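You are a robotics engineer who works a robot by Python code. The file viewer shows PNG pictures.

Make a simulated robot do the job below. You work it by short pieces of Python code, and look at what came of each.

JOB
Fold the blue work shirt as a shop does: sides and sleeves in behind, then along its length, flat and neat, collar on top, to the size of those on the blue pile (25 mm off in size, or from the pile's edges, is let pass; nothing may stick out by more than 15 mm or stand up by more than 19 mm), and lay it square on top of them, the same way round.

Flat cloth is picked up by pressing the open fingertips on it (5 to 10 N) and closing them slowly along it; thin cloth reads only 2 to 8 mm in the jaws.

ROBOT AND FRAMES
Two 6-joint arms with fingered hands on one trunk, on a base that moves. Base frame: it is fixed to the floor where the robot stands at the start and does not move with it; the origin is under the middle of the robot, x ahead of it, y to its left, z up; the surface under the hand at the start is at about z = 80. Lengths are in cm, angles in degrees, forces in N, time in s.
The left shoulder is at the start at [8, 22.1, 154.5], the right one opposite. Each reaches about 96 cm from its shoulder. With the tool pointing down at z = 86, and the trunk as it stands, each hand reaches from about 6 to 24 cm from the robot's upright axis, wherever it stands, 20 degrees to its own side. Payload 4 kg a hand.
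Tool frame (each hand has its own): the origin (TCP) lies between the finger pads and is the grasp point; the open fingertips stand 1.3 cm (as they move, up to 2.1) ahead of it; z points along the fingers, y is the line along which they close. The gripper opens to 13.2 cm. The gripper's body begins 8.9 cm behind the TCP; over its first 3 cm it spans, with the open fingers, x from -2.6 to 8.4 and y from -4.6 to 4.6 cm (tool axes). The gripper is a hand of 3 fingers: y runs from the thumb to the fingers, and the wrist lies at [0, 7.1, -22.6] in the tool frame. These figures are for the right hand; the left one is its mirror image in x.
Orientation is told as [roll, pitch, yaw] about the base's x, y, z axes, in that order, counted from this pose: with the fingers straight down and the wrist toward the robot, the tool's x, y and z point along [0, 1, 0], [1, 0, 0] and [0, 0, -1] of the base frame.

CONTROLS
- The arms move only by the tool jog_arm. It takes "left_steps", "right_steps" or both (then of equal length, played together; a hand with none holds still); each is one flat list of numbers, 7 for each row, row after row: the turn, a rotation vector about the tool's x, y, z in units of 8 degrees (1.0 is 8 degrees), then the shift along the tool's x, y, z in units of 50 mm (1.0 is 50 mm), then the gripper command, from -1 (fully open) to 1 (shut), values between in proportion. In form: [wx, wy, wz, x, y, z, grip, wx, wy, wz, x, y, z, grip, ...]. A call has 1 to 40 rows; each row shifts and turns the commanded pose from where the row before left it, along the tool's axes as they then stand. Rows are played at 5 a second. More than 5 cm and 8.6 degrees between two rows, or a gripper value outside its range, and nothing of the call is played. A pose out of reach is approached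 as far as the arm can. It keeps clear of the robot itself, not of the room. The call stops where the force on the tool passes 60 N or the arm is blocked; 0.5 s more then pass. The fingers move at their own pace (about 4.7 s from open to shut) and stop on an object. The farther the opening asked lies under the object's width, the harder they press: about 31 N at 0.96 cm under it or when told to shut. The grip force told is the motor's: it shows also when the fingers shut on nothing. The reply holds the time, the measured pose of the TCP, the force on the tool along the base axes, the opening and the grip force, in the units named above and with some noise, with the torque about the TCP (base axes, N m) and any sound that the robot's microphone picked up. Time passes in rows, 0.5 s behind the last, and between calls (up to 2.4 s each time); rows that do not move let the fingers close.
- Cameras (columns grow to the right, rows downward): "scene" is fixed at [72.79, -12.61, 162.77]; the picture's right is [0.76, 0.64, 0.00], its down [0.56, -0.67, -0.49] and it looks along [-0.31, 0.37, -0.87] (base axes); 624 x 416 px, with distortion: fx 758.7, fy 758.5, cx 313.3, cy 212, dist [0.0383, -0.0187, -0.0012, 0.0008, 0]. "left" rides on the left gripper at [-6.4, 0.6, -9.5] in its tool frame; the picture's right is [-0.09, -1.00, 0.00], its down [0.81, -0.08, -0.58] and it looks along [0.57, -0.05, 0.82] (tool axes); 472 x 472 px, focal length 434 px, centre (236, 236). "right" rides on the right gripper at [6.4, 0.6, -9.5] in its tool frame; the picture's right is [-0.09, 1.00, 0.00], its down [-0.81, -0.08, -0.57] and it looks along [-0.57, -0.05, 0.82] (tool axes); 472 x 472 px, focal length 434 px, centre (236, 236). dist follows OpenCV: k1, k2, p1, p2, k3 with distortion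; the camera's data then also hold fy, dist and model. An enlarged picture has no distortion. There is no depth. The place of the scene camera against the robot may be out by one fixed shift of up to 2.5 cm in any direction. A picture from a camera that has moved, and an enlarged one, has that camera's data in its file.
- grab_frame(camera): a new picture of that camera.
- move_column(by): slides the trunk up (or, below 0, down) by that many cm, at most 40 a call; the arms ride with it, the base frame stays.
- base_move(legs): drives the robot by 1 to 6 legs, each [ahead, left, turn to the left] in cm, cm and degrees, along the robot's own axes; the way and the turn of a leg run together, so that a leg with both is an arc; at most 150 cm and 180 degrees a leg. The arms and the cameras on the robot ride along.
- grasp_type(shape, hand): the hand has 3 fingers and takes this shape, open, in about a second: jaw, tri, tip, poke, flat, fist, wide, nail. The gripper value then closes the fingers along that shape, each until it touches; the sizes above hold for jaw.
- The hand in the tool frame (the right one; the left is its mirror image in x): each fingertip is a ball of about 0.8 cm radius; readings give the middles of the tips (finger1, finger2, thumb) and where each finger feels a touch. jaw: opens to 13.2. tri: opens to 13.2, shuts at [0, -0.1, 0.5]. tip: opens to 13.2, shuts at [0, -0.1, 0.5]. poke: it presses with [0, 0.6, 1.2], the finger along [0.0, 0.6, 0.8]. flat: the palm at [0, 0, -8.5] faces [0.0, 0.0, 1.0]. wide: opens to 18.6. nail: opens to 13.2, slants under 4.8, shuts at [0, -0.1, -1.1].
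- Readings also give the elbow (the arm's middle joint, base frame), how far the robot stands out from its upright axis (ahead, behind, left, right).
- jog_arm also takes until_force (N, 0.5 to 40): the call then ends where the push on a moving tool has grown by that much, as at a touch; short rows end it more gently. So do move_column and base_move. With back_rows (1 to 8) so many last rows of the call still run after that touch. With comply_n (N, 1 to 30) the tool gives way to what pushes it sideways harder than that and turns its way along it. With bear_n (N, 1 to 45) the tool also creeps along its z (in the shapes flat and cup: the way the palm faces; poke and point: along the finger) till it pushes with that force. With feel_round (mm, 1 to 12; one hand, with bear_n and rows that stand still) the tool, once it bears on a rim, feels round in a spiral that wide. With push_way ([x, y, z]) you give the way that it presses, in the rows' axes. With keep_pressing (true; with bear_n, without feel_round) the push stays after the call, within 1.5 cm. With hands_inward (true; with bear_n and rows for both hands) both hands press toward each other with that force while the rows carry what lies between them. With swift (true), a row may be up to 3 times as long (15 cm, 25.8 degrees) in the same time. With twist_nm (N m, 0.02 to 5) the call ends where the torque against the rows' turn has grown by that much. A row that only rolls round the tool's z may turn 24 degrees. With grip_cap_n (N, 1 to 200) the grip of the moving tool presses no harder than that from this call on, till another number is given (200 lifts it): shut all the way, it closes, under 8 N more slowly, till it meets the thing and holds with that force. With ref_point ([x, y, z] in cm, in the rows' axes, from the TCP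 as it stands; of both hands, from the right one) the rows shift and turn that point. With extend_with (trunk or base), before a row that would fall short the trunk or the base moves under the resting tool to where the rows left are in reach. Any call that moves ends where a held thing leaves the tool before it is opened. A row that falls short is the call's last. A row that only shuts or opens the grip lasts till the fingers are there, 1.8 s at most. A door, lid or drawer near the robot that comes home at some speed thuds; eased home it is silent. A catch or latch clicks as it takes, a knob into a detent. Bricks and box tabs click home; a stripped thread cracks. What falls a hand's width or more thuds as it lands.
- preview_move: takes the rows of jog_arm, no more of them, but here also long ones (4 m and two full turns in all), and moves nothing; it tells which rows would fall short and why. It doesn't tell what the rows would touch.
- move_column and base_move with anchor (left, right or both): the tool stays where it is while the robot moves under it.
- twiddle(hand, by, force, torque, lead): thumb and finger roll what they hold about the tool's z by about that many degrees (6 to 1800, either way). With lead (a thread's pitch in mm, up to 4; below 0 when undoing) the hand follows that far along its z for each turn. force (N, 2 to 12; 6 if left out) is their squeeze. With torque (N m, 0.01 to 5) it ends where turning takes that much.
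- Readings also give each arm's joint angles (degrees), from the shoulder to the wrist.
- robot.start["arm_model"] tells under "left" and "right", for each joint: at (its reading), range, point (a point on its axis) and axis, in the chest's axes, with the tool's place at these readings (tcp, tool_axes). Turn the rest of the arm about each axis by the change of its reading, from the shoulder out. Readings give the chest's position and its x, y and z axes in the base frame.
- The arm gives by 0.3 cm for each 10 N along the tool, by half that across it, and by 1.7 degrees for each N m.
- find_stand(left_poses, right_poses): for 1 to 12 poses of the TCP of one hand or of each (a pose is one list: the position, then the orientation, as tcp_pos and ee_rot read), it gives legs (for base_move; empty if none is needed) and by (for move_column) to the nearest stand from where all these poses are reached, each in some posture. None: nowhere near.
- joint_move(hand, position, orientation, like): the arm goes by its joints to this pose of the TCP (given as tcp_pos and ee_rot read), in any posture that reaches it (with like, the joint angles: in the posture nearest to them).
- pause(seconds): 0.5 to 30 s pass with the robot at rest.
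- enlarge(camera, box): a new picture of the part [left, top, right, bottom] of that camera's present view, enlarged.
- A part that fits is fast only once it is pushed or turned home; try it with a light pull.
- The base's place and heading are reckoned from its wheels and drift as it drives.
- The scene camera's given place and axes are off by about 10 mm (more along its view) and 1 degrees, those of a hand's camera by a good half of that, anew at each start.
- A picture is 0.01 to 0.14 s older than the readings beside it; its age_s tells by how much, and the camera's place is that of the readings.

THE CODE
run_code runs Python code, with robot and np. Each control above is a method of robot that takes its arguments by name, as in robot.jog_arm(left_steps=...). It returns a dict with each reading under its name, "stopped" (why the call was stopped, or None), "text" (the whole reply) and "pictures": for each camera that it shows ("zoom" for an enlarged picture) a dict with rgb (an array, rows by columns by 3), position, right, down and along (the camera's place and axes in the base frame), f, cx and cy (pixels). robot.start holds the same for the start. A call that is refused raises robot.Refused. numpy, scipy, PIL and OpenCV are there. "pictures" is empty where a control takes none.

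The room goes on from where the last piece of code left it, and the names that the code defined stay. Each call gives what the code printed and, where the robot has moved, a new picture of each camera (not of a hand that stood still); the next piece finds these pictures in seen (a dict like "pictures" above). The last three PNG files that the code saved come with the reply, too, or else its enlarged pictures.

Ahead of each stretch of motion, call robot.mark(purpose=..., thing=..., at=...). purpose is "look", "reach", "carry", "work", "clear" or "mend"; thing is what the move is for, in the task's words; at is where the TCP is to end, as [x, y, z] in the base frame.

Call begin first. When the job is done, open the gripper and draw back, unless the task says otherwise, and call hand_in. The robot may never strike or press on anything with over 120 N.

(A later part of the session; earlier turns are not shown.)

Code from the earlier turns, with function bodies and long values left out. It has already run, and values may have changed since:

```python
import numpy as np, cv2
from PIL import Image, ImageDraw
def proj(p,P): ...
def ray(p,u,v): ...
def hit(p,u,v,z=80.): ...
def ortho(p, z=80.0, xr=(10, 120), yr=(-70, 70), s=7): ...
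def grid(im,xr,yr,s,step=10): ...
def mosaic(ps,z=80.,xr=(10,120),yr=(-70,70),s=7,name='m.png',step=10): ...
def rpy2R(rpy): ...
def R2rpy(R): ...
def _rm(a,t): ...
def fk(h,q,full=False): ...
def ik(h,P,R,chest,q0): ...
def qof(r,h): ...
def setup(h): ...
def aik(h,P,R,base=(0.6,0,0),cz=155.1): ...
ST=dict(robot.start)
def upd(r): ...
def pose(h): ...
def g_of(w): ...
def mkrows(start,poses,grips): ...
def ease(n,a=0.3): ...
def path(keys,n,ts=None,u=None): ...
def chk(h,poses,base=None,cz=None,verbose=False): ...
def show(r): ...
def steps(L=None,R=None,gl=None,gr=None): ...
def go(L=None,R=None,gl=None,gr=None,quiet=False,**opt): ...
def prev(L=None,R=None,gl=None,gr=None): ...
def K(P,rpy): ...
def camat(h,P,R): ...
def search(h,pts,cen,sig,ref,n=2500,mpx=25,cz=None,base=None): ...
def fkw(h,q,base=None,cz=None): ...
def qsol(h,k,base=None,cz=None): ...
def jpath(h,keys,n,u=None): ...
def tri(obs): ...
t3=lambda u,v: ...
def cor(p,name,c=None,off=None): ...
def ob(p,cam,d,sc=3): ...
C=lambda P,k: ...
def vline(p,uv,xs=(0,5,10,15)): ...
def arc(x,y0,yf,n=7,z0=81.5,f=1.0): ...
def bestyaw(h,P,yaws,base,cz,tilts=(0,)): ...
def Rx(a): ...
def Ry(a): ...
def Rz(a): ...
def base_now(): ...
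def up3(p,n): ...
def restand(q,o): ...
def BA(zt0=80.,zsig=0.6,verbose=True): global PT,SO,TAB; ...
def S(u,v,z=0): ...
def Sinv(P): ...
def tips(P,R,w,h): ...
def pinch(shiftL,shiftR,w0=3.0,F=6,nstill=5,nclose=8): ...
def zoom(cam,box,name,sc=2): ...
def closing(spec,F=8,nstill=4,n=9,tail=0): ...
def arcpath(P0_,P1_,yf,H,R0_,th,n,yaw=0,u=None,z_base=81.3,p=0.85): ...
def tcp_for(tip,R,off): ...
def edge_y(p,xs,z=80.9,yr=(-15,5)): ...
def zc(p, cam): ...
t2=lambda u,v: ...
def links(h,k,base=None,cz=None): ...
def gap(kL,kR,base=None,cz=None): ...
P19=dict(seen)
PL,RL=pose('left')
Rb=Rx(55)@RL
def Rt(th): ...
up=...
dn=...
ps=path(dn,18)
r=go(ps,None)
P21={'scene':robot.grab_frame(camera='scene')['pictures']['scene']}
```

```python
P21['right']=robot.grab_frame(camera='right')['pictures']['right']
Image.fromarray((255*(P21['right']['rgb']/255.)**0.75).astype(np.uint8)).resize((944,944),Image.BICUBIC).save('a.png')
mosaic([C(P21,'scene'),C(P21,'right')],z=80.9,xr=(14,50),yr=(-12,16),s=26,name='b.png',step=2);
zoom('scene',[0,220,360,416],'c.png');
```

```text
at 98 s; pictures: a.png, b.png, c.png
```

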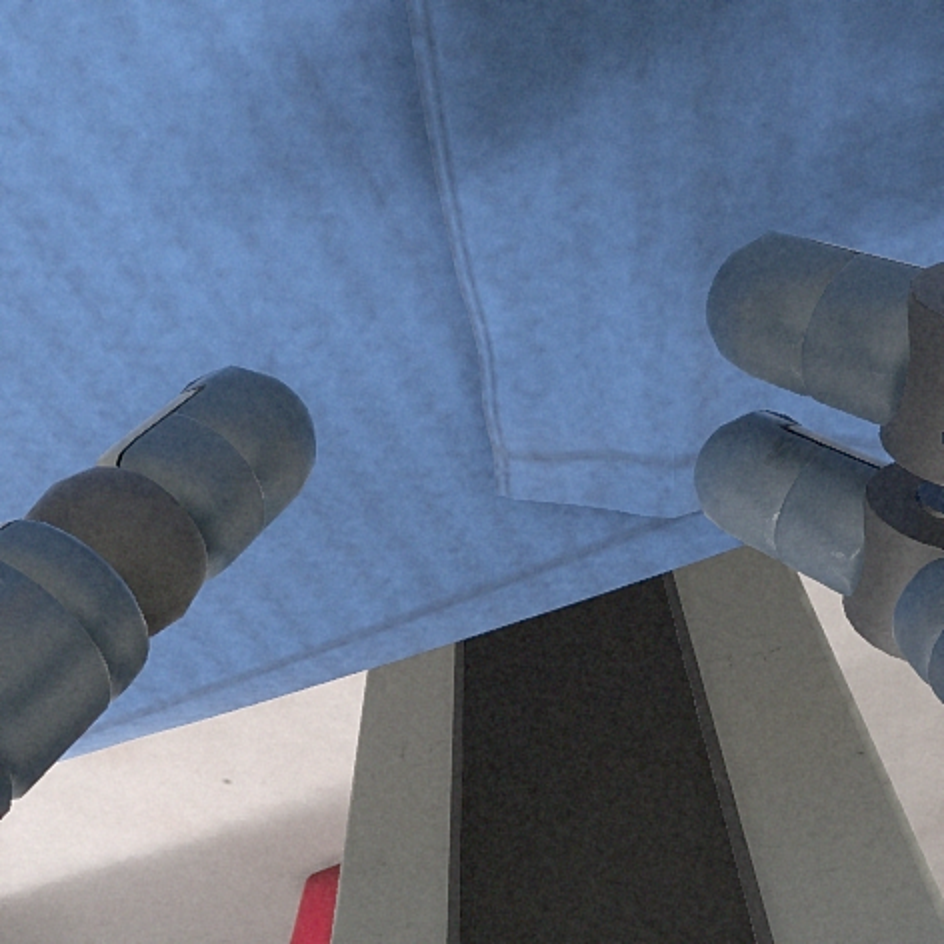

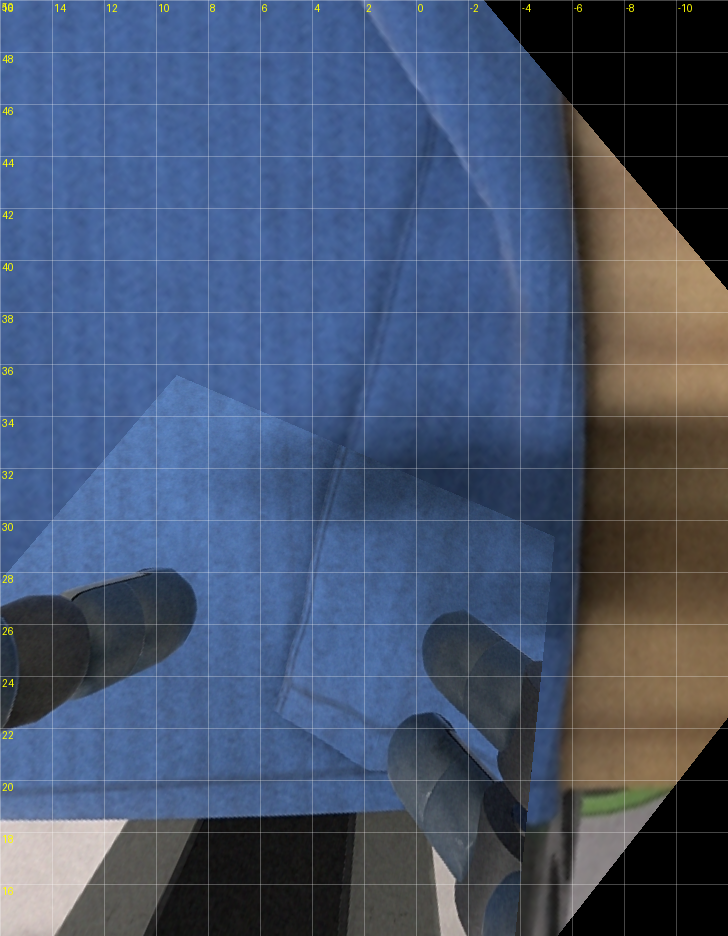

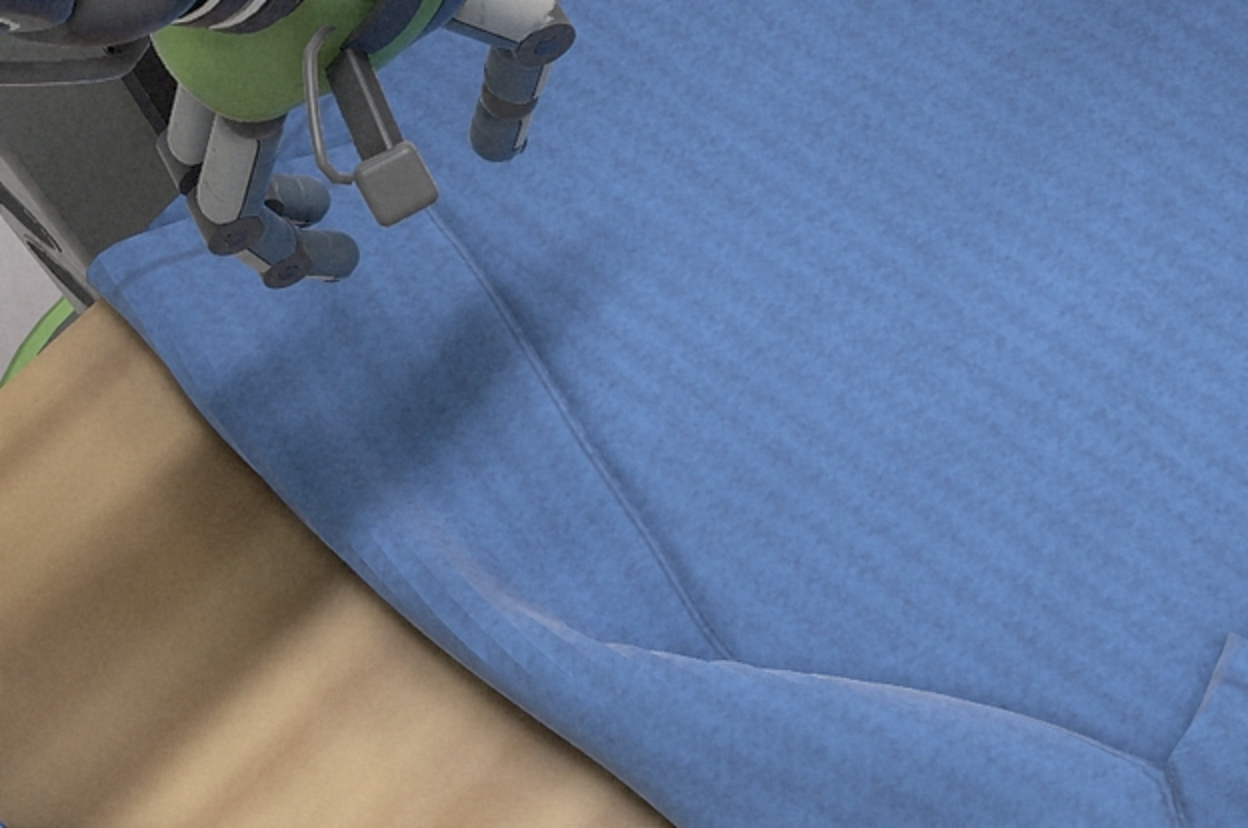

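```python
R1=Rx(10)@rpy2R([0,0,-103])
off=[0,3.1,1.33]
k1=(tcp_for([27.3,1.9,81.5],R1,off),R1)
ps=path([pose('right'),k1],7)
print(np.round(chk('right',ps)),np.round(chk('right',[(k1[0]+[-4,-1.4,-.6],R1)])))
robot.mark(purpose='mend',thing='hem corner of the right flap of the blue work shirt',at=list(np.round(k1[0]-[0,0,.7],1)))
r=go(None,ps)
P,R=pose('right')
r=go(None,[(P+[0,0,-0.1*(i+1)],R) for i in range(12)],until_force=3)
P,R=pose('right'); print([np.round(P+R@np.array(t)-[0,0,.8],2) for t in r['right_fingertips']])
```

```text
[11. 12. 14. 16. 18. 20. 21.] [19.]
t=100.3 stop=None
 l p=[68.72, 14.92, 84.13] rot=[43.8, 31.5, 151.2] F=[-2.5, -0.2, 0.9] w=0.78 gf=31.3 q=[3.6, 20.9, 0.0, 51.4, 89.8, -64.0, 110.6]
 r p=[28.05, 4.66, 83.32] rot=[-2.1, 10.0, -103.4] F=[1.1, -0.2, 0.3] w=4.56 gf=0.2 q=[-27.7, -40.5, 0.0, 125.5, 44.7, -57.3, 116.4] 
 base [7.25, 10.16, 0.1] chest [7.45, 10.15, 142.06]
t=102.9 stop=None
 l p=[68.7, 14.92, 84.14] rot=[43.8, 31.5, 151.2] F=[-2.6, 0.0, 1.1] w=0.78 gf=30.5 q=[3.6, 20.9, 0.0, 51.4, 89.8, -64.0, 110.6]
 r p=[27.97, 4.63, 82.29] rot=[-2.1, 9.9, -103.4] F=[-0.2, -1.0, 2.8] w=4.56 gf=0.0 q=[-27.8, -40.2, 0.0, 123.7, 45.4, -56.1, 115.2] 
 base [7.25, 10.16, 0.1] chest [7.42, 10.16, 142.07]
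[array([28.45,  1.43, 80.44]), array([26.09,  2.05, 80.53]), array([28.7 ,  7.86, 81.62])]
at 103 s; pictures: scene, right
```

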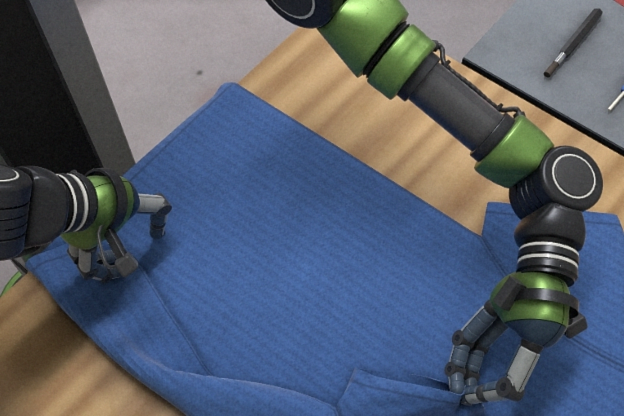

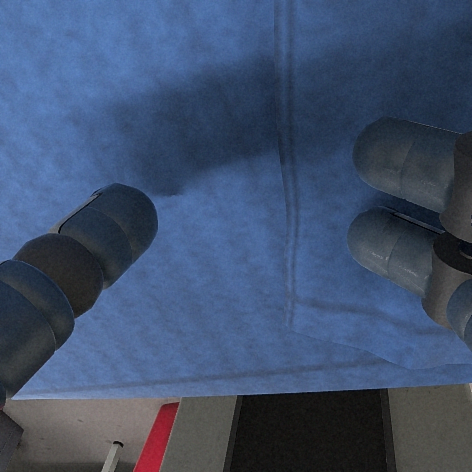

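```python
P22=dict(seen)
P,R=pose('right')
robot.mark(purpose='mend',thing='hem corner of the right flap of the blue work shirt',at=[24.2,3.3,82.35])
r=go(None,path([(P,R),(P+[0,0,0.06],R),(P+[-1.4,-0.5,0.06],R)],6))
P23={k:robot.grab_frame(camera=k)['pictures'][k] for k in('scene','right')}
a=mosaic([C(P22,'scene'),C(P22,'right')],z=80.7,xr=(14,50),yr=(-10,14),s=26,name='a.png',step=2)
b=mosaic([C(P23,'scene'),C(P23,'right')],z=80.7,xr=(14,50),yr=(-10,14),s=26,name='b.png',step=2)
Image.fromarray(np.hstack([np.array(Image.open('a.png')),np.array(Image.open('b.png'))])).save('c.png')
import os; os.remove('a.png'); os.remove('b.png')
```

```text
t=104.7 stop=None
 l p=[68.72, 14.92, 84.13] rot=[43.8, 31.5, 151.2] F=[-2.8, 0.1, 1.0] w=0.78 gf=30.4 q=[3.6, 20.9, 0.0, 51.4, 89.8, -64.0, 110.6]
 r p=[26.62, 4.13, 82.26] rot=[-2.0, 9.9, -103.3] F=[2.1, 0.9, 2.9] w=4.56 gf=0.0 q=[-29.0, -42.6, 0.0, 124.4, 45.7, -54.3, 114.7] 
 base [7.25, 10.16, 0.1] chest [7.45, 10.17, 142.06]
at 105 s; pictures: scene, right, c.png
```

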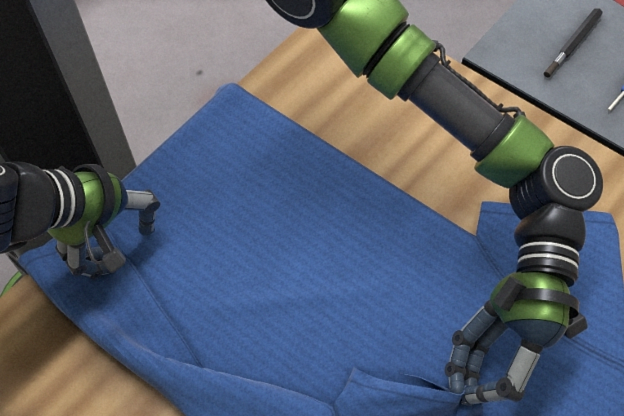

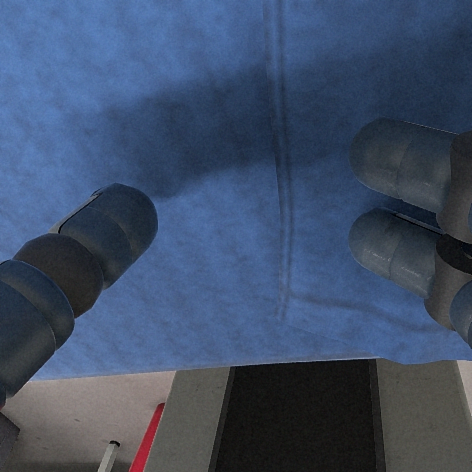

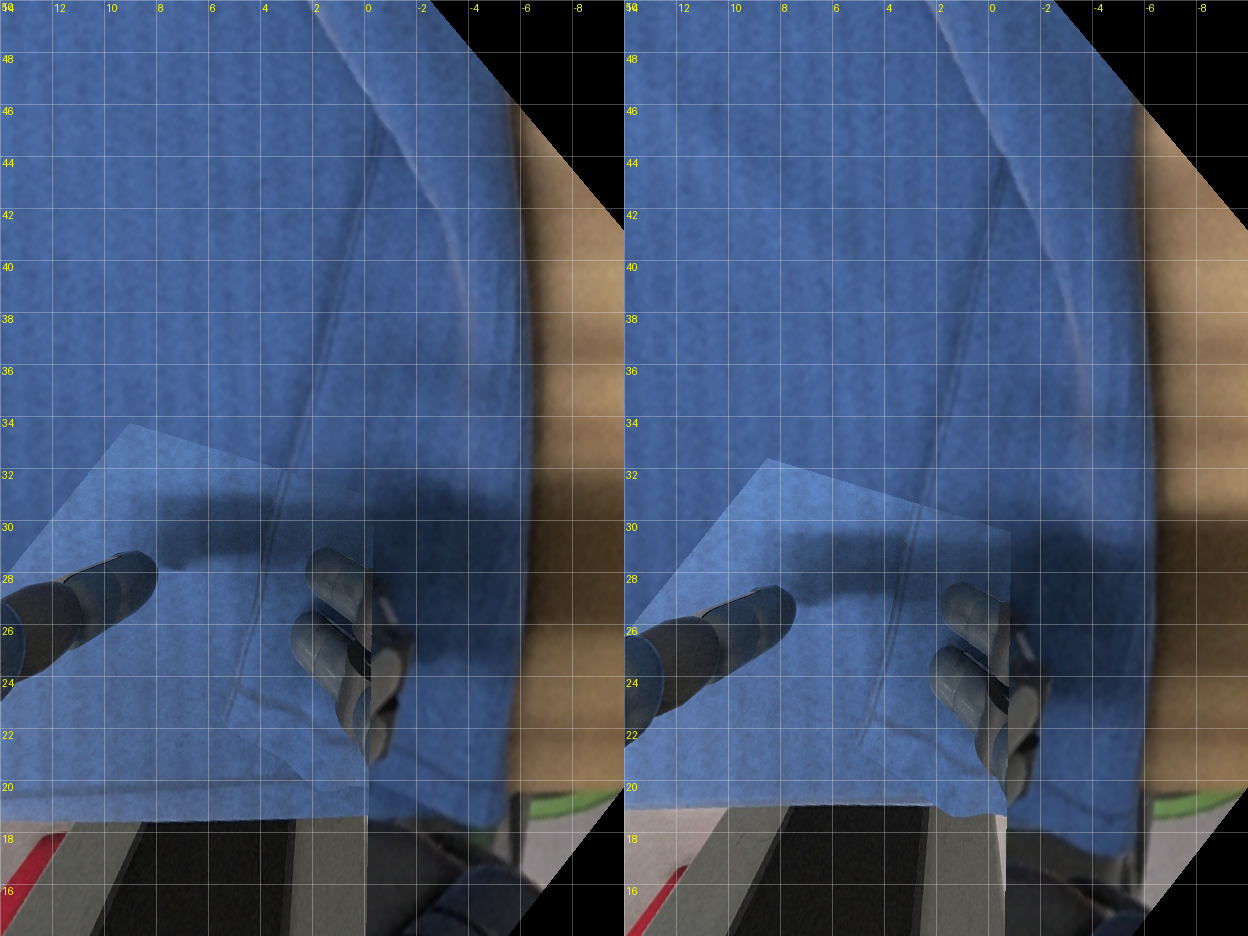

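```python
P,R=pose('right')
R1=Rx(-22)@rpy2R([0,0,-100])
k1=(tcp_for([29.5,7.4,81.9],R1,[0,-2.9,0.45]),R1)
n=16
pR=path([(P,R),(P+[0.3,0,1.8],Rx(-8)@R),k1],n,ts=[0,1,3])
up=[pose('left'),(np.array([68.6,11.5,91.0]),Rt(45)),(np.array([68.6,5,97.0]),Rt(36)),(np.array([68.8,-2.5,100.2]),Rt(30))]
pL=path(up,n)
print(np.round(k1[0],1),chk('right',pR).min(),chk('left',pL).min(),min(round(gap(a,b)) for a,b in zip(pL,pR)))
r=prev(pL,pR)
if 'fall short' not in r['text']:
    robot.mark(purpose='mend',thing='side edge of the right flap of the blue work shirt',at=list(np.round(k1[0],1)))
    r=go(pL,pR,gr=g_of(4.0))
```

```text
[29.   4.9 83.4] 17.507968198872135 7.461655285060033 5
every row is in reach
left fingertips at the last pose, as now bent (base frame): [[69.0, -1.5, 99.2], [67.7, -3.2, 100.4], [69.1, -2.7, 100.4]]
right fingertips at the last pose, as now bent (base frame): [[29.6, 1.8, 84.0], [27.2, 2.1, 83.9], [29.4, 7.7, 81.7]]
t=108.6 stop=None
 l p=[68.77, -2.62, 100.11] rot=[23.7, 19.6, 142.4] F=[-2.3, 0.1, 0.2] w=0.78 gf=30.9 q=[-22.2, 23.6, 0.0, 86.3, 38.3, -57.9, 164.4]
 r p=[28.86, 4.88, 83.29] rot=[3.9, -21.5, -100.5] F=[-2.4, 0.3, 0.8] w=3.96 gf=0.0 q=[-56.8, -24.5, 0.0, 121.6, 4.1, -78.9, 155.5] 
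 base [7.25, 10.16, 0.1] chest [7.5, 10.09, 142.06]
at 109 s; pictures: scene, right, left
```

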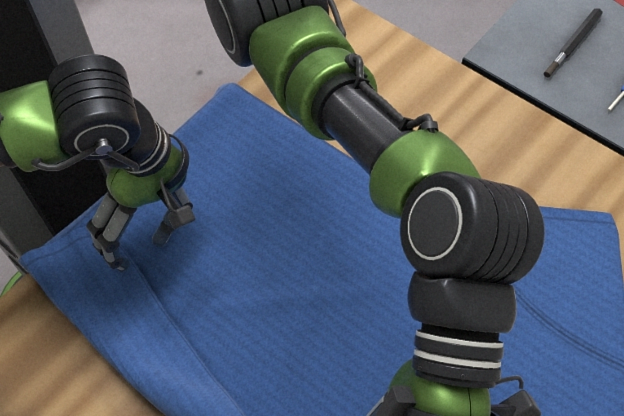

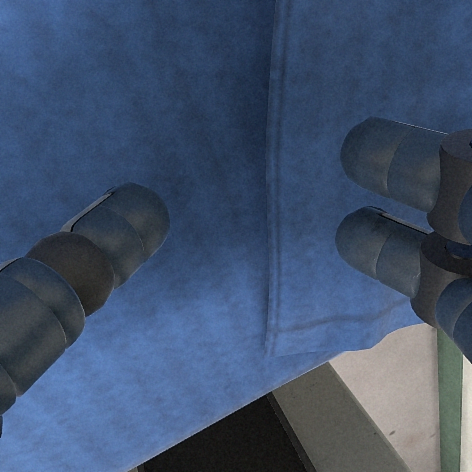

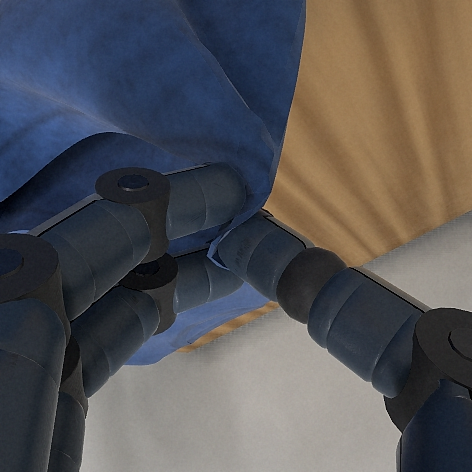

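```python
P24=dict(seen)
Z=zoom('scene',[90,220,270,416],'a.png')
def curve3d(pa,uva,pb,uvb):
    """points of polyline uva in pa against polyline uvb in pb"""
    out=[]; uvb=np.array(uvb,float)
    for uv in uva:
        zs=np.linspace(79.5,95,1551); d=ray(pa,*uv); X=pa['position']+((zs-pa['position'][2])/d[2])[:,None]*d
        q=proj(pb,X); best=np.full(len(zs),1e9)
        for a,b in zip(uvb[:-1],uvb[1:]):
            t=np.clip(((q-a)@(b-a))/((b-a)@(b-a)),0,1); best=np.fmin(best,np.linalg.norm(q-(a+t[:,None]*(b-a)),axis=1))
        i=np.nanargmin(best); out.append((np.round(X[i],2),round(best[i],1)))
    return out
Image.fromarray((255*(P24['right']['rgb']/255.)**0.75).astype(np.uint8)).resize((944,944),Image.BICUBIC).save('b.png')
```

```text
at 109 s; pictures: a.png, b.png
```

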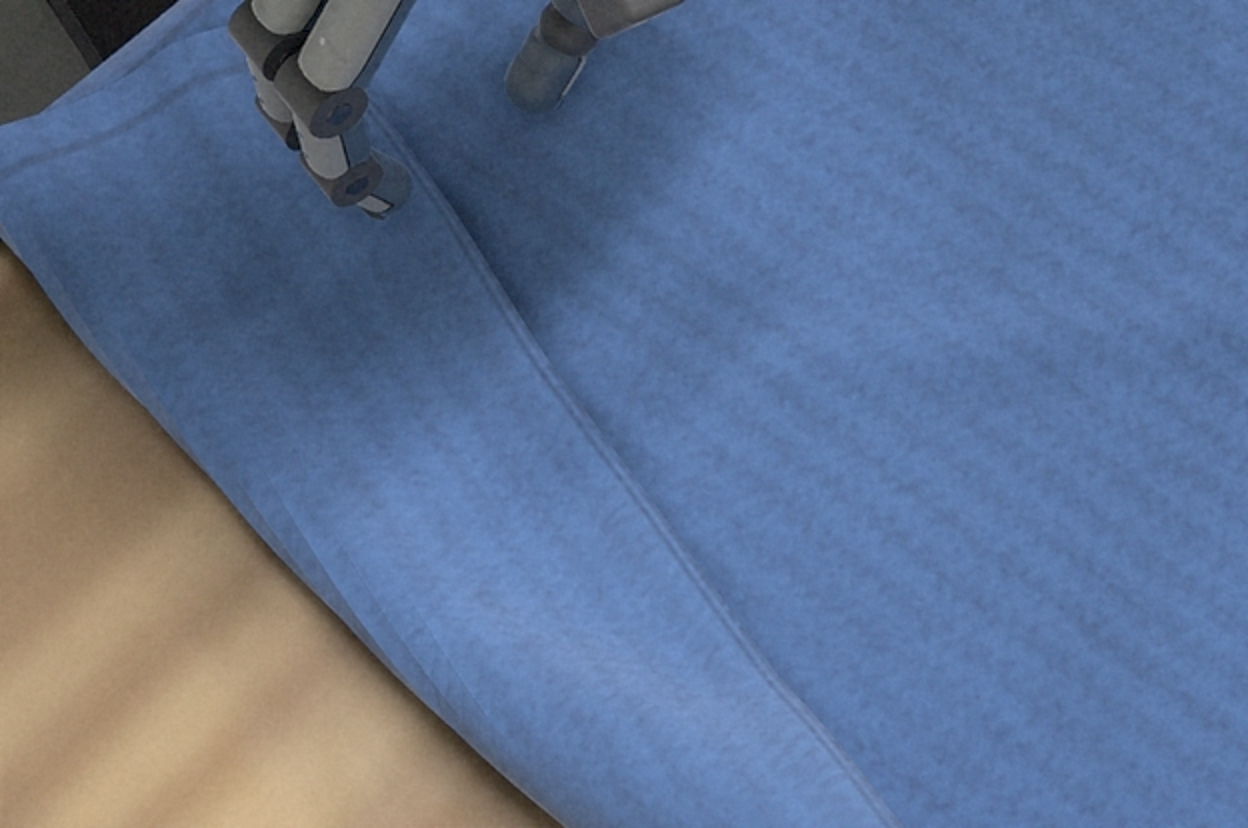

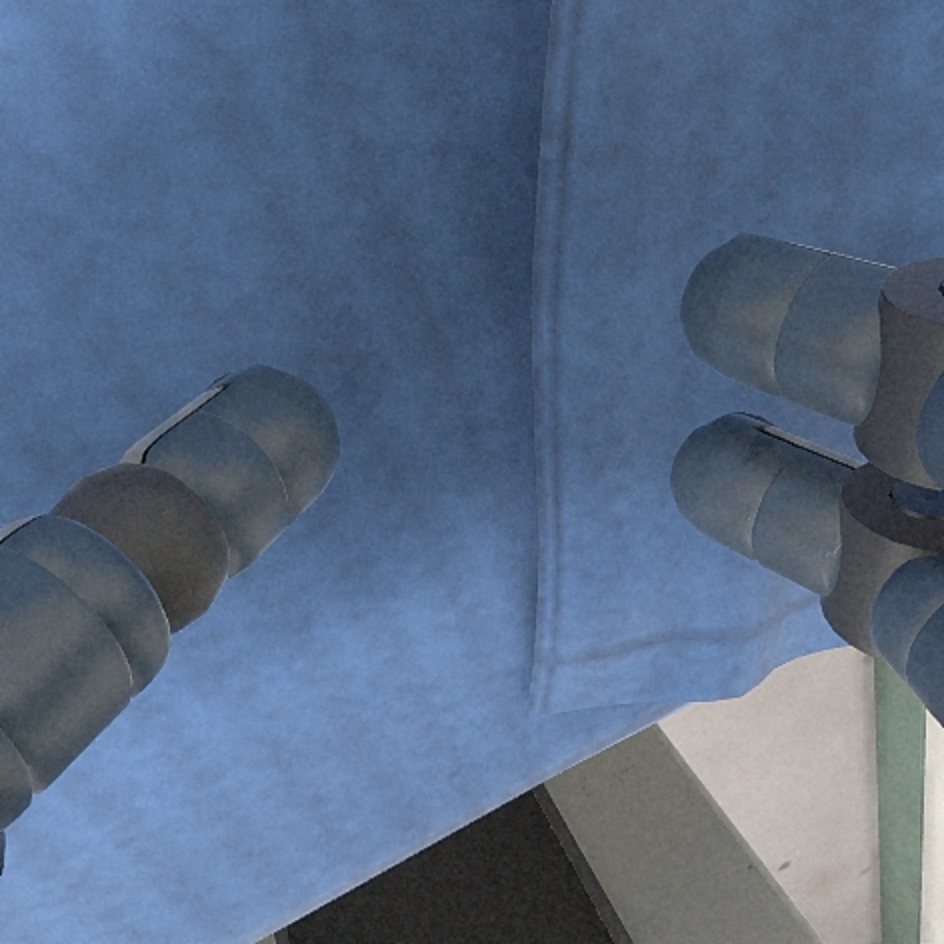

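```python
se=[t2(*p) for p in[(372,100),(420,166),(465,230),(520,312),(590,420),(665,520),(740,630),(830,738),(897,826)]]
for o in curve3d(C(P24,'right'),[t2(*p) for p in[(531,712),(538,560),(533,400),(534,250),(541,120),(553,0)]],cor(Z,'scene'),se): print(o)
for uv in se: print(np.round(hit(cor(Z,'scene'),*uv,81),1),np.round(hit(cor(Z,'scene'),*uv,84),1))
P,R=pose('right'); X=P+R@np.array(ST['right_fingertips'][2]); print(X,proj(cor(Z,'scene'),X)*2)
```

```text
(array([24.96,  5.78, 83.82]), np.float64(48.4))
(array([24.85,  4.36, 81.  ]), np.float64(9.6))
(array([27.49,  3.61, 80.61]), np.float64(0.0))
(array([29.8 ,  3.09, 80.76]), np.float64(0.0))
(array([31.46,  2.68, 80.98]), np.float64(0.0))
(array([32.75,  2.35, 81.27]), np.float64(0.0))
[25.4  4.  81. ] [27.1  3.4 84. ]
[28.   3.5 81. ] [29.6  2.9 84. ]
[30.5  2.9 81. ] [32.   2.4 84. ]
[33.5  2.2 81. ] [34.9  1.6 84. ]
[37.4  1.2 81. ] [38.6  0.7 84. ]
[41.   0.5 81. ] [42.1  0.  84. ]
[44.7 -0.4 81. ] [45.7 -0.8 84. ]
[48.5 -1.  81. ] [49.4 -1.4 84. ]
[51.4 -1.5 81. ] [52.2 -1.9 84. ]
[29.35659436  7.32548727 81.79320807] [543.07268735  87.45610872]
at 109 s; pictures: none, as the robot has not moved
```

```python
R1=Rx(-26)@rpy2R([0,0,-102]); toff=[0,-2.9,0.45]
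for t in([44,4.5,81.6],[44,-1.6,81.6],[35,0.4,81.6],[25.5,2.8,81.6],[22,1.5,82.5]):
    k=(tcp_for(t,R1,toff),R1); print(t,np.round(k[0],1),chk('right',[k]),round(gap(pose('left'),k),1))
```

```text
[44, 4.5, 81.6] [43.4  2.1 83.2] [28.15344159] 2.5
[44, -1.6, 81.6] [43.4 -4.  83.2] [27.24052715] 7.9
[35, 0.4, 81.6] [34.4 -2.  83.2] [25.23570635] 8.5
[25.5, 2.8, 81.6] [24.9  0.4 83.2] [9.36313738] 9.2
[22, 1.5, 82.5] [21.4 -0.9 84.1] [-0.05154023] 11.8
at 109 s; pictures: none, as the robot has not moved
```

```python
k=(tcp_for([44,3.4,81.7],R1,toff),R1)
ps=path([pose('right'),(np.array([36,3.4,84.0]),R1),k],10)
r=prev(None,ps)
if 'fall short' not in r['text']:
    robot.mark(purpose='mend',thing='side edge of the right flap of the blue work shirt',at=list(np.round(k[0],1)))
    r=go(None,ps)
```

```text
every row is in reach
right fingertips at the last pose, as now bent (base frame): [[44.0, -1.9, 84.1], [41.7, -1.4, 84.0], [44.1, 3.4, 81.7]]
t=111.8 stop=None
 l p=[68.76, -2.59, 100.11] rot=[23.7, 19.6, 142.4] F=[-2.6, -0.1, -0.1] w=0.78 gf=31.6 q=[-22.2, 23.6, 0.0, 86.4, 38.3, -57.9, 164.4]
 r p=[43.45, 1.09, 83.34] rot=[5.5, -25.4, -103.0] F=[-2.0, 0.2, 1.0] w=3.96 gf=0.1 q=[-31.8, -10.4, 0.0, 110.5, 7.2, -86.5, 132.6] 
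 base [7.25, 10.16, 0.1] chest [7.54, 10.12, 142.06]
at 112 s; pictures: scene, right
```

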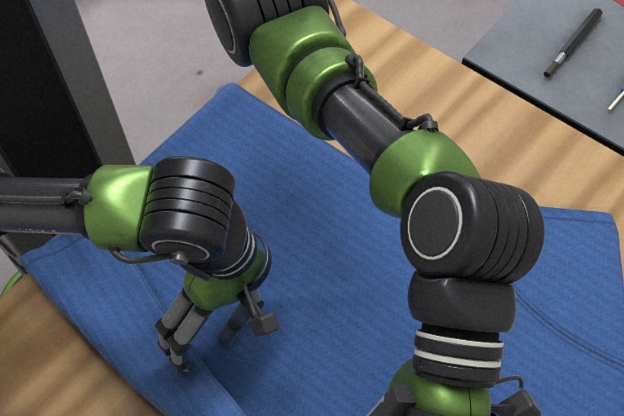

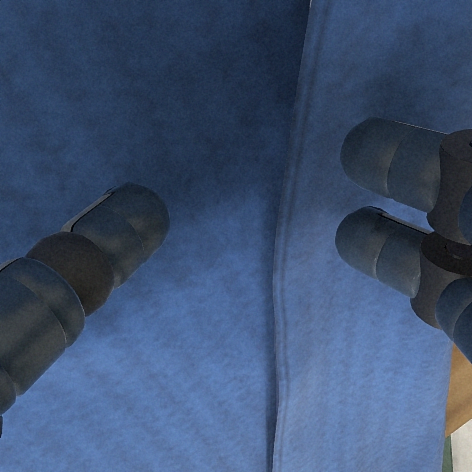

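```python
P25=dict(seen)
for o in curve3d(C(P25,'right'),[(273,470),(277,380),(273,280),(278,220),(287,160),(298,80),(310,0)],cor(Z,'scene'),se): print(o)
Image.fromarray((255*(P25['right']['rgb']/255.)**0.6).astype(np.uint8)).resize((944,944),Image.BICUBIC).save('b.png')
```

```text
(array([29.17,  3.23, 80.84]), np.float64(0.0))
(array([35.49,  1.64, 81.57]), np.float64(0.0))
(array([40.02,  0.61, 81.76]), np.float64(0.0))
(array([4.230e+01, 8.000e-02, 8.228e+01]), np.float64(0.0))
(array([44.12, -0.38, 82.81]), np.float64(0.0))
(array([46.  , -0.82, 83.38]), np.float64(0.0))
(array([47.45, -1.08, 83.96]), np.float64(0.1))
at 112 s; pictures: b.png
```

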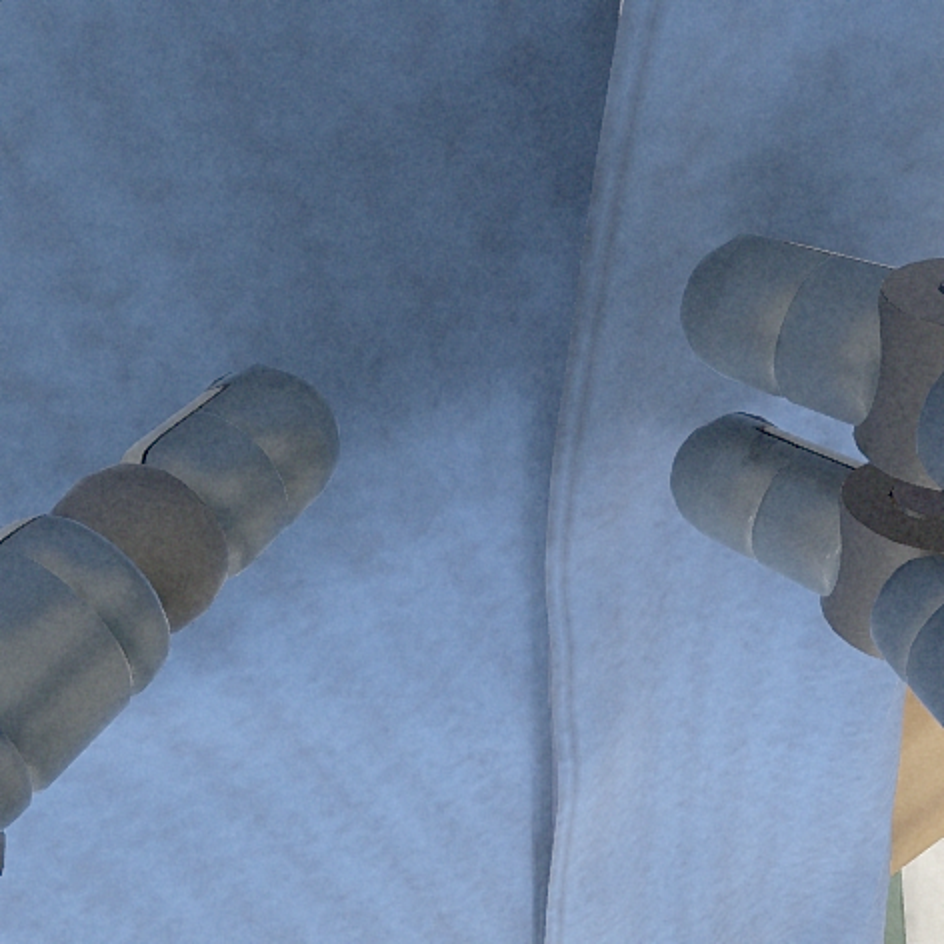

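```python
to6=[0,-3.9,0.45]
def thumbpath(pts,Rs,ws,n,ts=None):
    ks=[(np.array(p,float),R) for p,R in zip(pts,Rs)]
    pp=path(ks,n,ts); ww=np.interp(np.arange(n),np.linspace(0,n-1,len(ws)),ws)
    return [(p-R@np.array([0,-w/2-.9,.45]),R) for (p,R),w in zip(pp,ww)],[g_of(w) for w in ww]
P,R=pose('right'); t0=P+R@np.array(ST['right_fingertips'][2])
ps,gs=thumbpath([t0,[46.3,0.8,81.6],[46,-2.2,81.55],[42,-1.5,81.55],[35.5,0.1,81.55]],[R,R1,R1,R1,R1],[4,5.5,5.5,5.5,5.5],20)
print(chk('right',ps).min())
robot.mark(purpose='mend',thing='side edge of the right flap of the blue work shirt',at=list(np.round(ps[-1][0],1)))
r=go(None,ps,gr=gs)
```

```text
24.435143489244695
t=116.2 stop=None
 l p=[68.78, -2.61, 100.1] rot=[23.7, 19.6, 142.4] F=[-2.5, -0.2, 0.0] w=0.76 gf=31.6 q=[-22.2, 23.6, 0.0, 86.2, 38.3, -57.9, 164.4]
 r p=[34.76, -2.92, 83.49] rot=[5.9, -25.6, -103.7] F=[-2.0, -0.3, 0.4] w=5.42 gf=0.0 q=[-35.4, -25.2, 0.0, 122.1, 5.9, -82.8, 136.2] 
 base [7.25, 10.16, 0.1] chest [7.5, 10.1, 142.06]
at 117 s; pictures: scene, right
```

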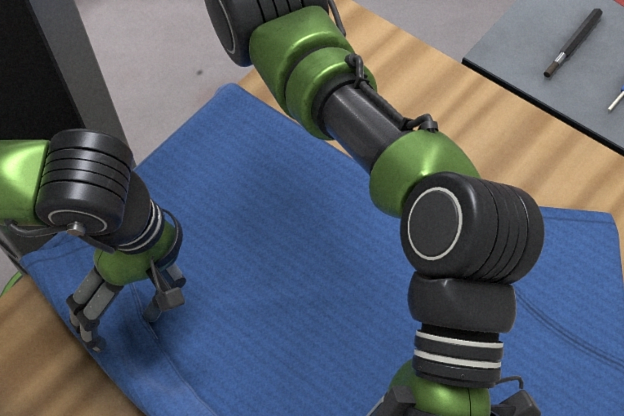

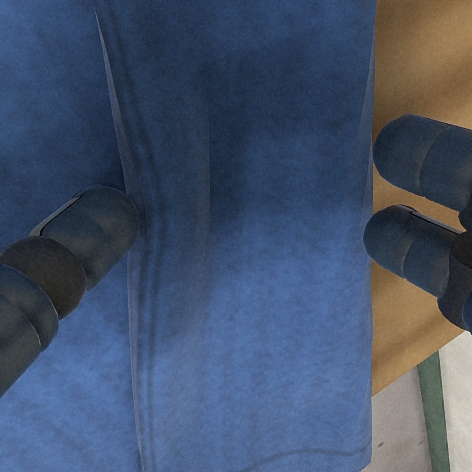

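```python
P,R=pose('right'); t0=P+R@np.array(ST['right_fingertips'][2])
R2=Rx(-14)@rpy2R([0,0,-98])
ps,gs=thumbpath([t0,[31,0.9,81.55],[26.0,1.7,81.55]],[R,Rx(-20)@rpy2R([0,0,-100]),R2],[5.5,5,4.4,4.0],12)
print(chk('right',ps).min())
robot.mark(purpose='mend',thing='side edge of the right flap of the blue work shirt',at=list(np.round(ps[-1][0],1)))
r=go(None,ps,gr=gs)
P26={k:robot.grab_frame(camera=k)['pictures'][k] for k in('scene','right')}
Image.fromarray((255*(P26['right']['rgb']/255.)**0.6).astype(np.uint8)).resize((944,944),Image.BICUBIC).save('b.png')
Z=zoom('scene',[10,220,230,400],'a.png')
```

```text
17.959902342398465
t=119.4 stop=None
 l p=[68.77, -2.64, 100.1] rot=[23.7, 19.6, 142.4] F=[-2.7, -0.2, 0.0] w=0.76 gf=31.1 q=[-22.2, 23.7, 0.0, 86.2, 38.3, -57.8, 164.3]
 r p=[25.61, -1.03, 82.69] rot=[1.9, -13.8, -98.0] F=[-0.6, -0.2, 0.5] w=3.98 gf=0.1 q=[-46.0, -39.5, 0.0, 128.5, 14.8, -67.0, 140.3] 
 base [7.25, 10.16, 0.1] chest [7.46, 10.06, 142.06]
at 120 s; pictures: scene, right, b.png, a.png
```

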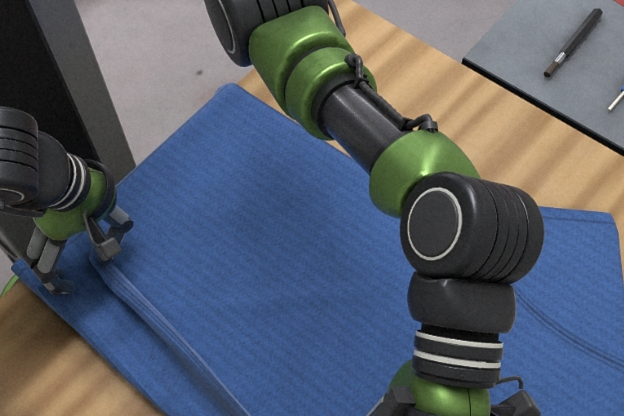

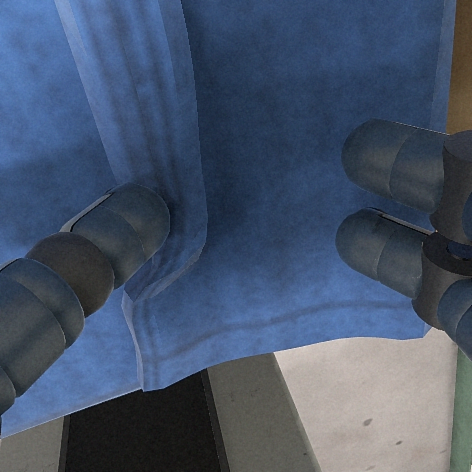

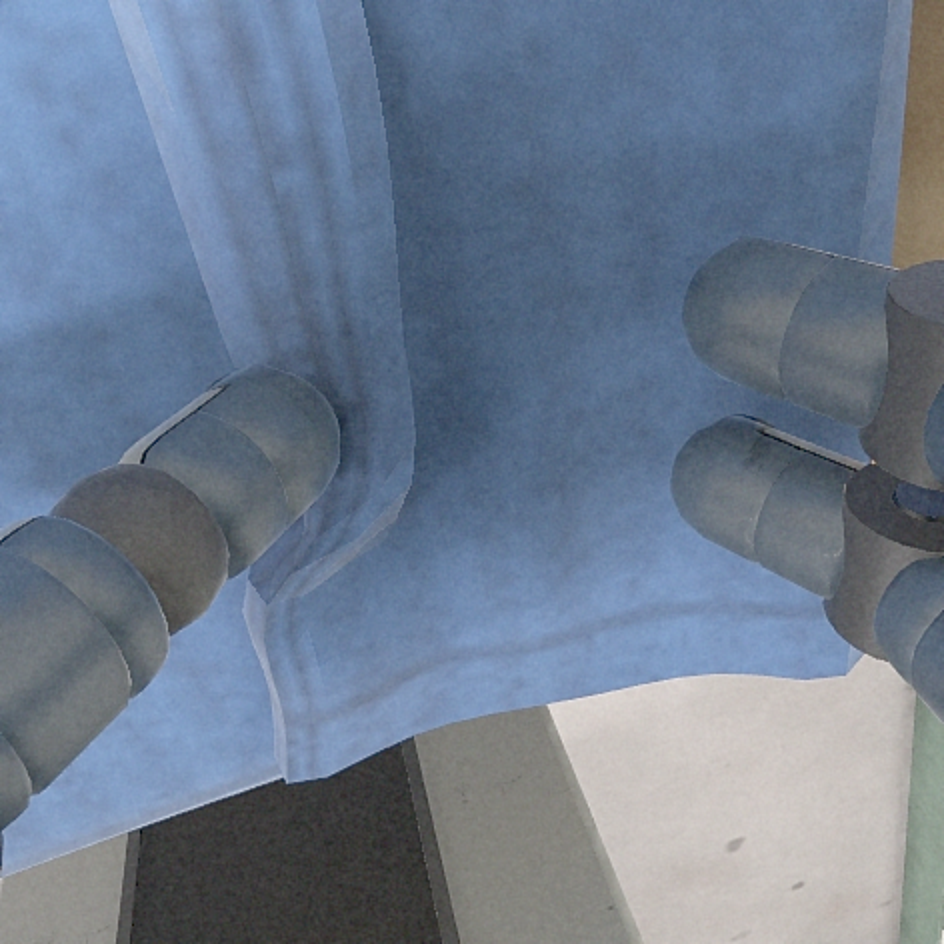

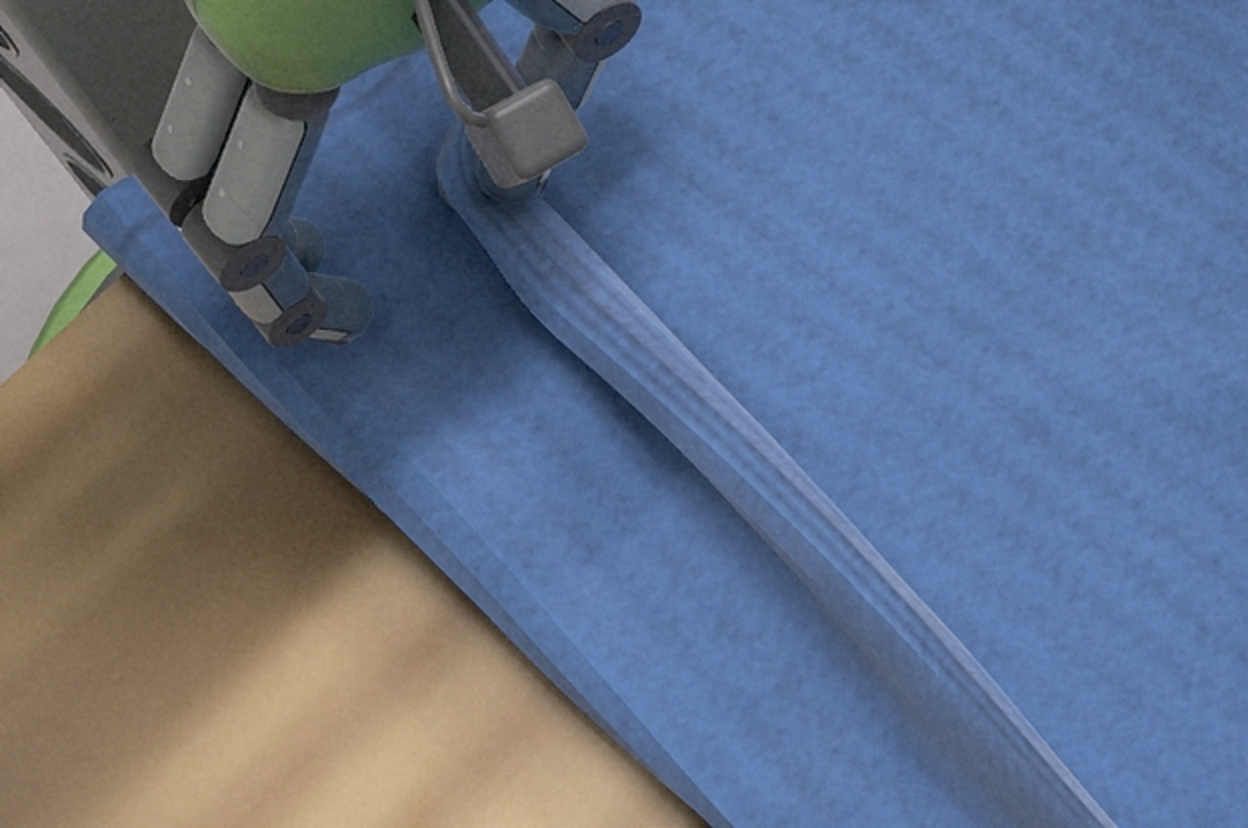

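```python
dn=[pose('left'),(np.array([69.0,3.5,98.5]),Rt(33)),(np.array([69.0,9.5,94.0]),Rt(39)),(np.array([68.9,13.5,88.5]),Rt(47)),(np.array([68.8,14.7,83.8]),Rt(52))]
n=18; pL=path(dn,n)
P,R=pose('right')
pR=[(P,R)]*8+path([(P,R),(P+[-0.8,2.0,0],R)],10)
print(chk('left',pL).min(),min(round(gap(a,b)) for a,b in zip(pL,pR)))
robot.mark(purpose='mend',thing='right side and sleeve of the blue work shirt',at=[68.8,14.7,83.8])
r=go(pL,pR)
P27={k:robot.grab_frame(camera=k)['pictures'][k] for k in('scene','right')}
mosaic([C(P27,'scene')],z=80.9,xr=(14,80),yr=(-20,50),s=14,name='c.png',step=5);
```

```text
8.263961166447302 15
t=124.5 stop=None
 l p=[68.82, 14.88, 83.95] rot=[43.6, 31.3, 150.9] F=[-2.5, -0.2, 1.0] w=0.76 gf=30.9 q=[3.5, 21.3, 0.0, 50.7, 89.8, -64.0, 110.2]
 r p=[24.82, 1.03, 82.72] rot=[1.9, -13.8, -98.0] F=[-1.0, -0.5, 0.1] w=4.12 gf=0.1 q=[-53.9, -37.8, 0.0, 127.8, 11.5, -66.3, 148.9] 
 base [7.25, 10.16, 0.1] chest [7.47, 10.15, 142.06]
at 124 s; pictures: scene, right, left, c.png
```

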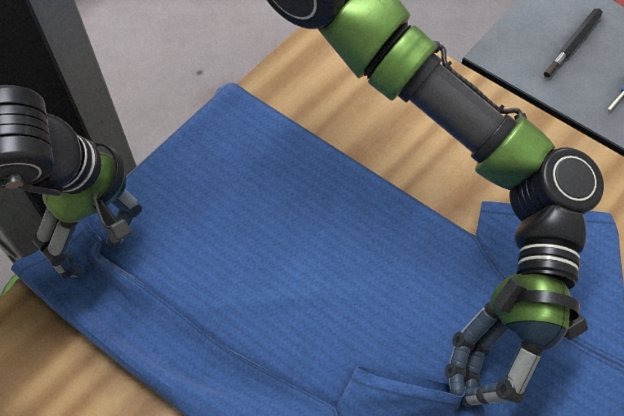

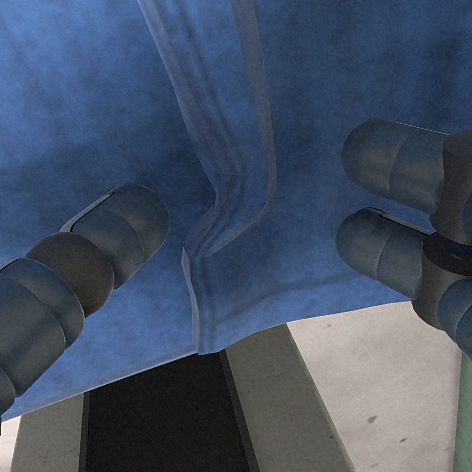

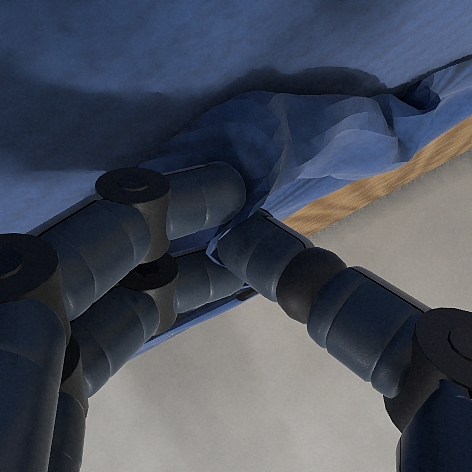

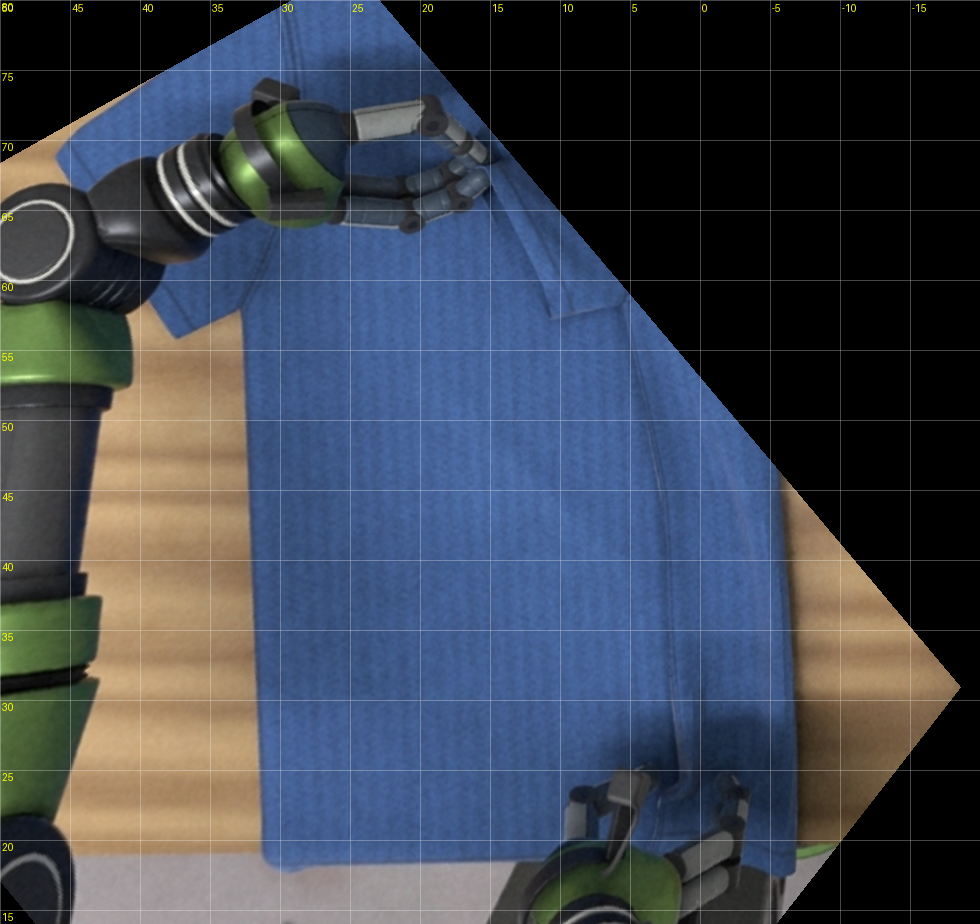

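```python
PL,RL=pose('left'); P,R=pose('right')
n=22
kL=(np.array([72,29,92.]),Rx(-18)@rpy2R([0,0,163]))
pL=[(PL,RL)]*3+path([(PL,RL),(PL+[0,3.2,1.2],RL),(PL+[1,8,5],Rx(14)@Rz(8)@RL),kL],n-3,ts=[0,1.3,2.2,3.6])
R3=Rx(8)@rpy2R([0,0,-95]); fo=[0,2.85,1.33]
pR=path([(P,R),(tcp_for([24.5,-1.3,81.2],R3,fo),R3),(tcp_for([23.8,4.5,81.15],R3,fo),R3),(tcp_for([24,8,84],R3,fo),R3),K([24,13,87.5],[0,0,-90])],n,ts=[0,1,2.6,3.3,4.1])
print(np.round(chk('left',pL)),np.round(chk('right',pR)),min(round(gap(a,b)) for a,b in zip(pL,pR)))
r=prev(pL,pR)
if 'fall short' not in r['text']:
    robot.mark(purpose='clear',thing='right side and sleeve of the blue work shirt',at=[72,29,92])
    r=go(pL,pR,gl=[g_of(2.6)]*8+[g_of(4.6)]*(n-8),gr=g_of(4.2))
    P28={k:robot.grab_frame(camera=k)['pictures'][k] for k in('scene','left')}
    mosaic([C(P28,'scene'),C(P28,'left')],z=80.9,xr=(14,92),yr=(-20,50),s=13,name='c.png',step=5);
```

```text
[38. 38. 38. 38. 38. 38. 39. 39. 40. 41. 46. 51. 46. 43. 38. 32. 27. 22.
 18. 15. 12. 11.] [18. 18. 18. 18. 18. 19. 19. 19. 19. 20. 20. 20. 21. 21. 20. 18. 18. 17.
 17. 17. 17. 17.] 12
every row is in reach
left fingertips at the last pose, as now bent (base frame): [[71.7, 30.2, 91.2], [71.3, 28.0, 92.1], [72.4, 28.9, 92.0]]
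right fingertips at the last pose, as now bent (base frame): [[25.1, 10.2, 87.0], [22.7, 10.2, 87.0], [24.0, 15.9, 87.1]]
t=129.3 stop=None
 l p=[72.04, 29.05, 91.91] rot=[17.6, 5.4, 164.1] F=[-1.8, -0.2, 0.3] w=4.52 gf=0.0 q=[6.3, 19.6, 0.0, 84.7, 31.7, -67.4, 160.7]
 r p=[23.97, 13.03, 87.48] rot=[0.3, -0.1, -90.2] F=[0.1, -0.4, -0.7] w=4.28 gf=0.1 q=[-64.8, -28.6, 0.0, 129.6, 16.9, -64.6, 153.0] 
 base [7.25, 10.16, 0.1] chest [7.51, 10.19, 142.06]
at 129 s; pictures: scene, right, left, c.png
```

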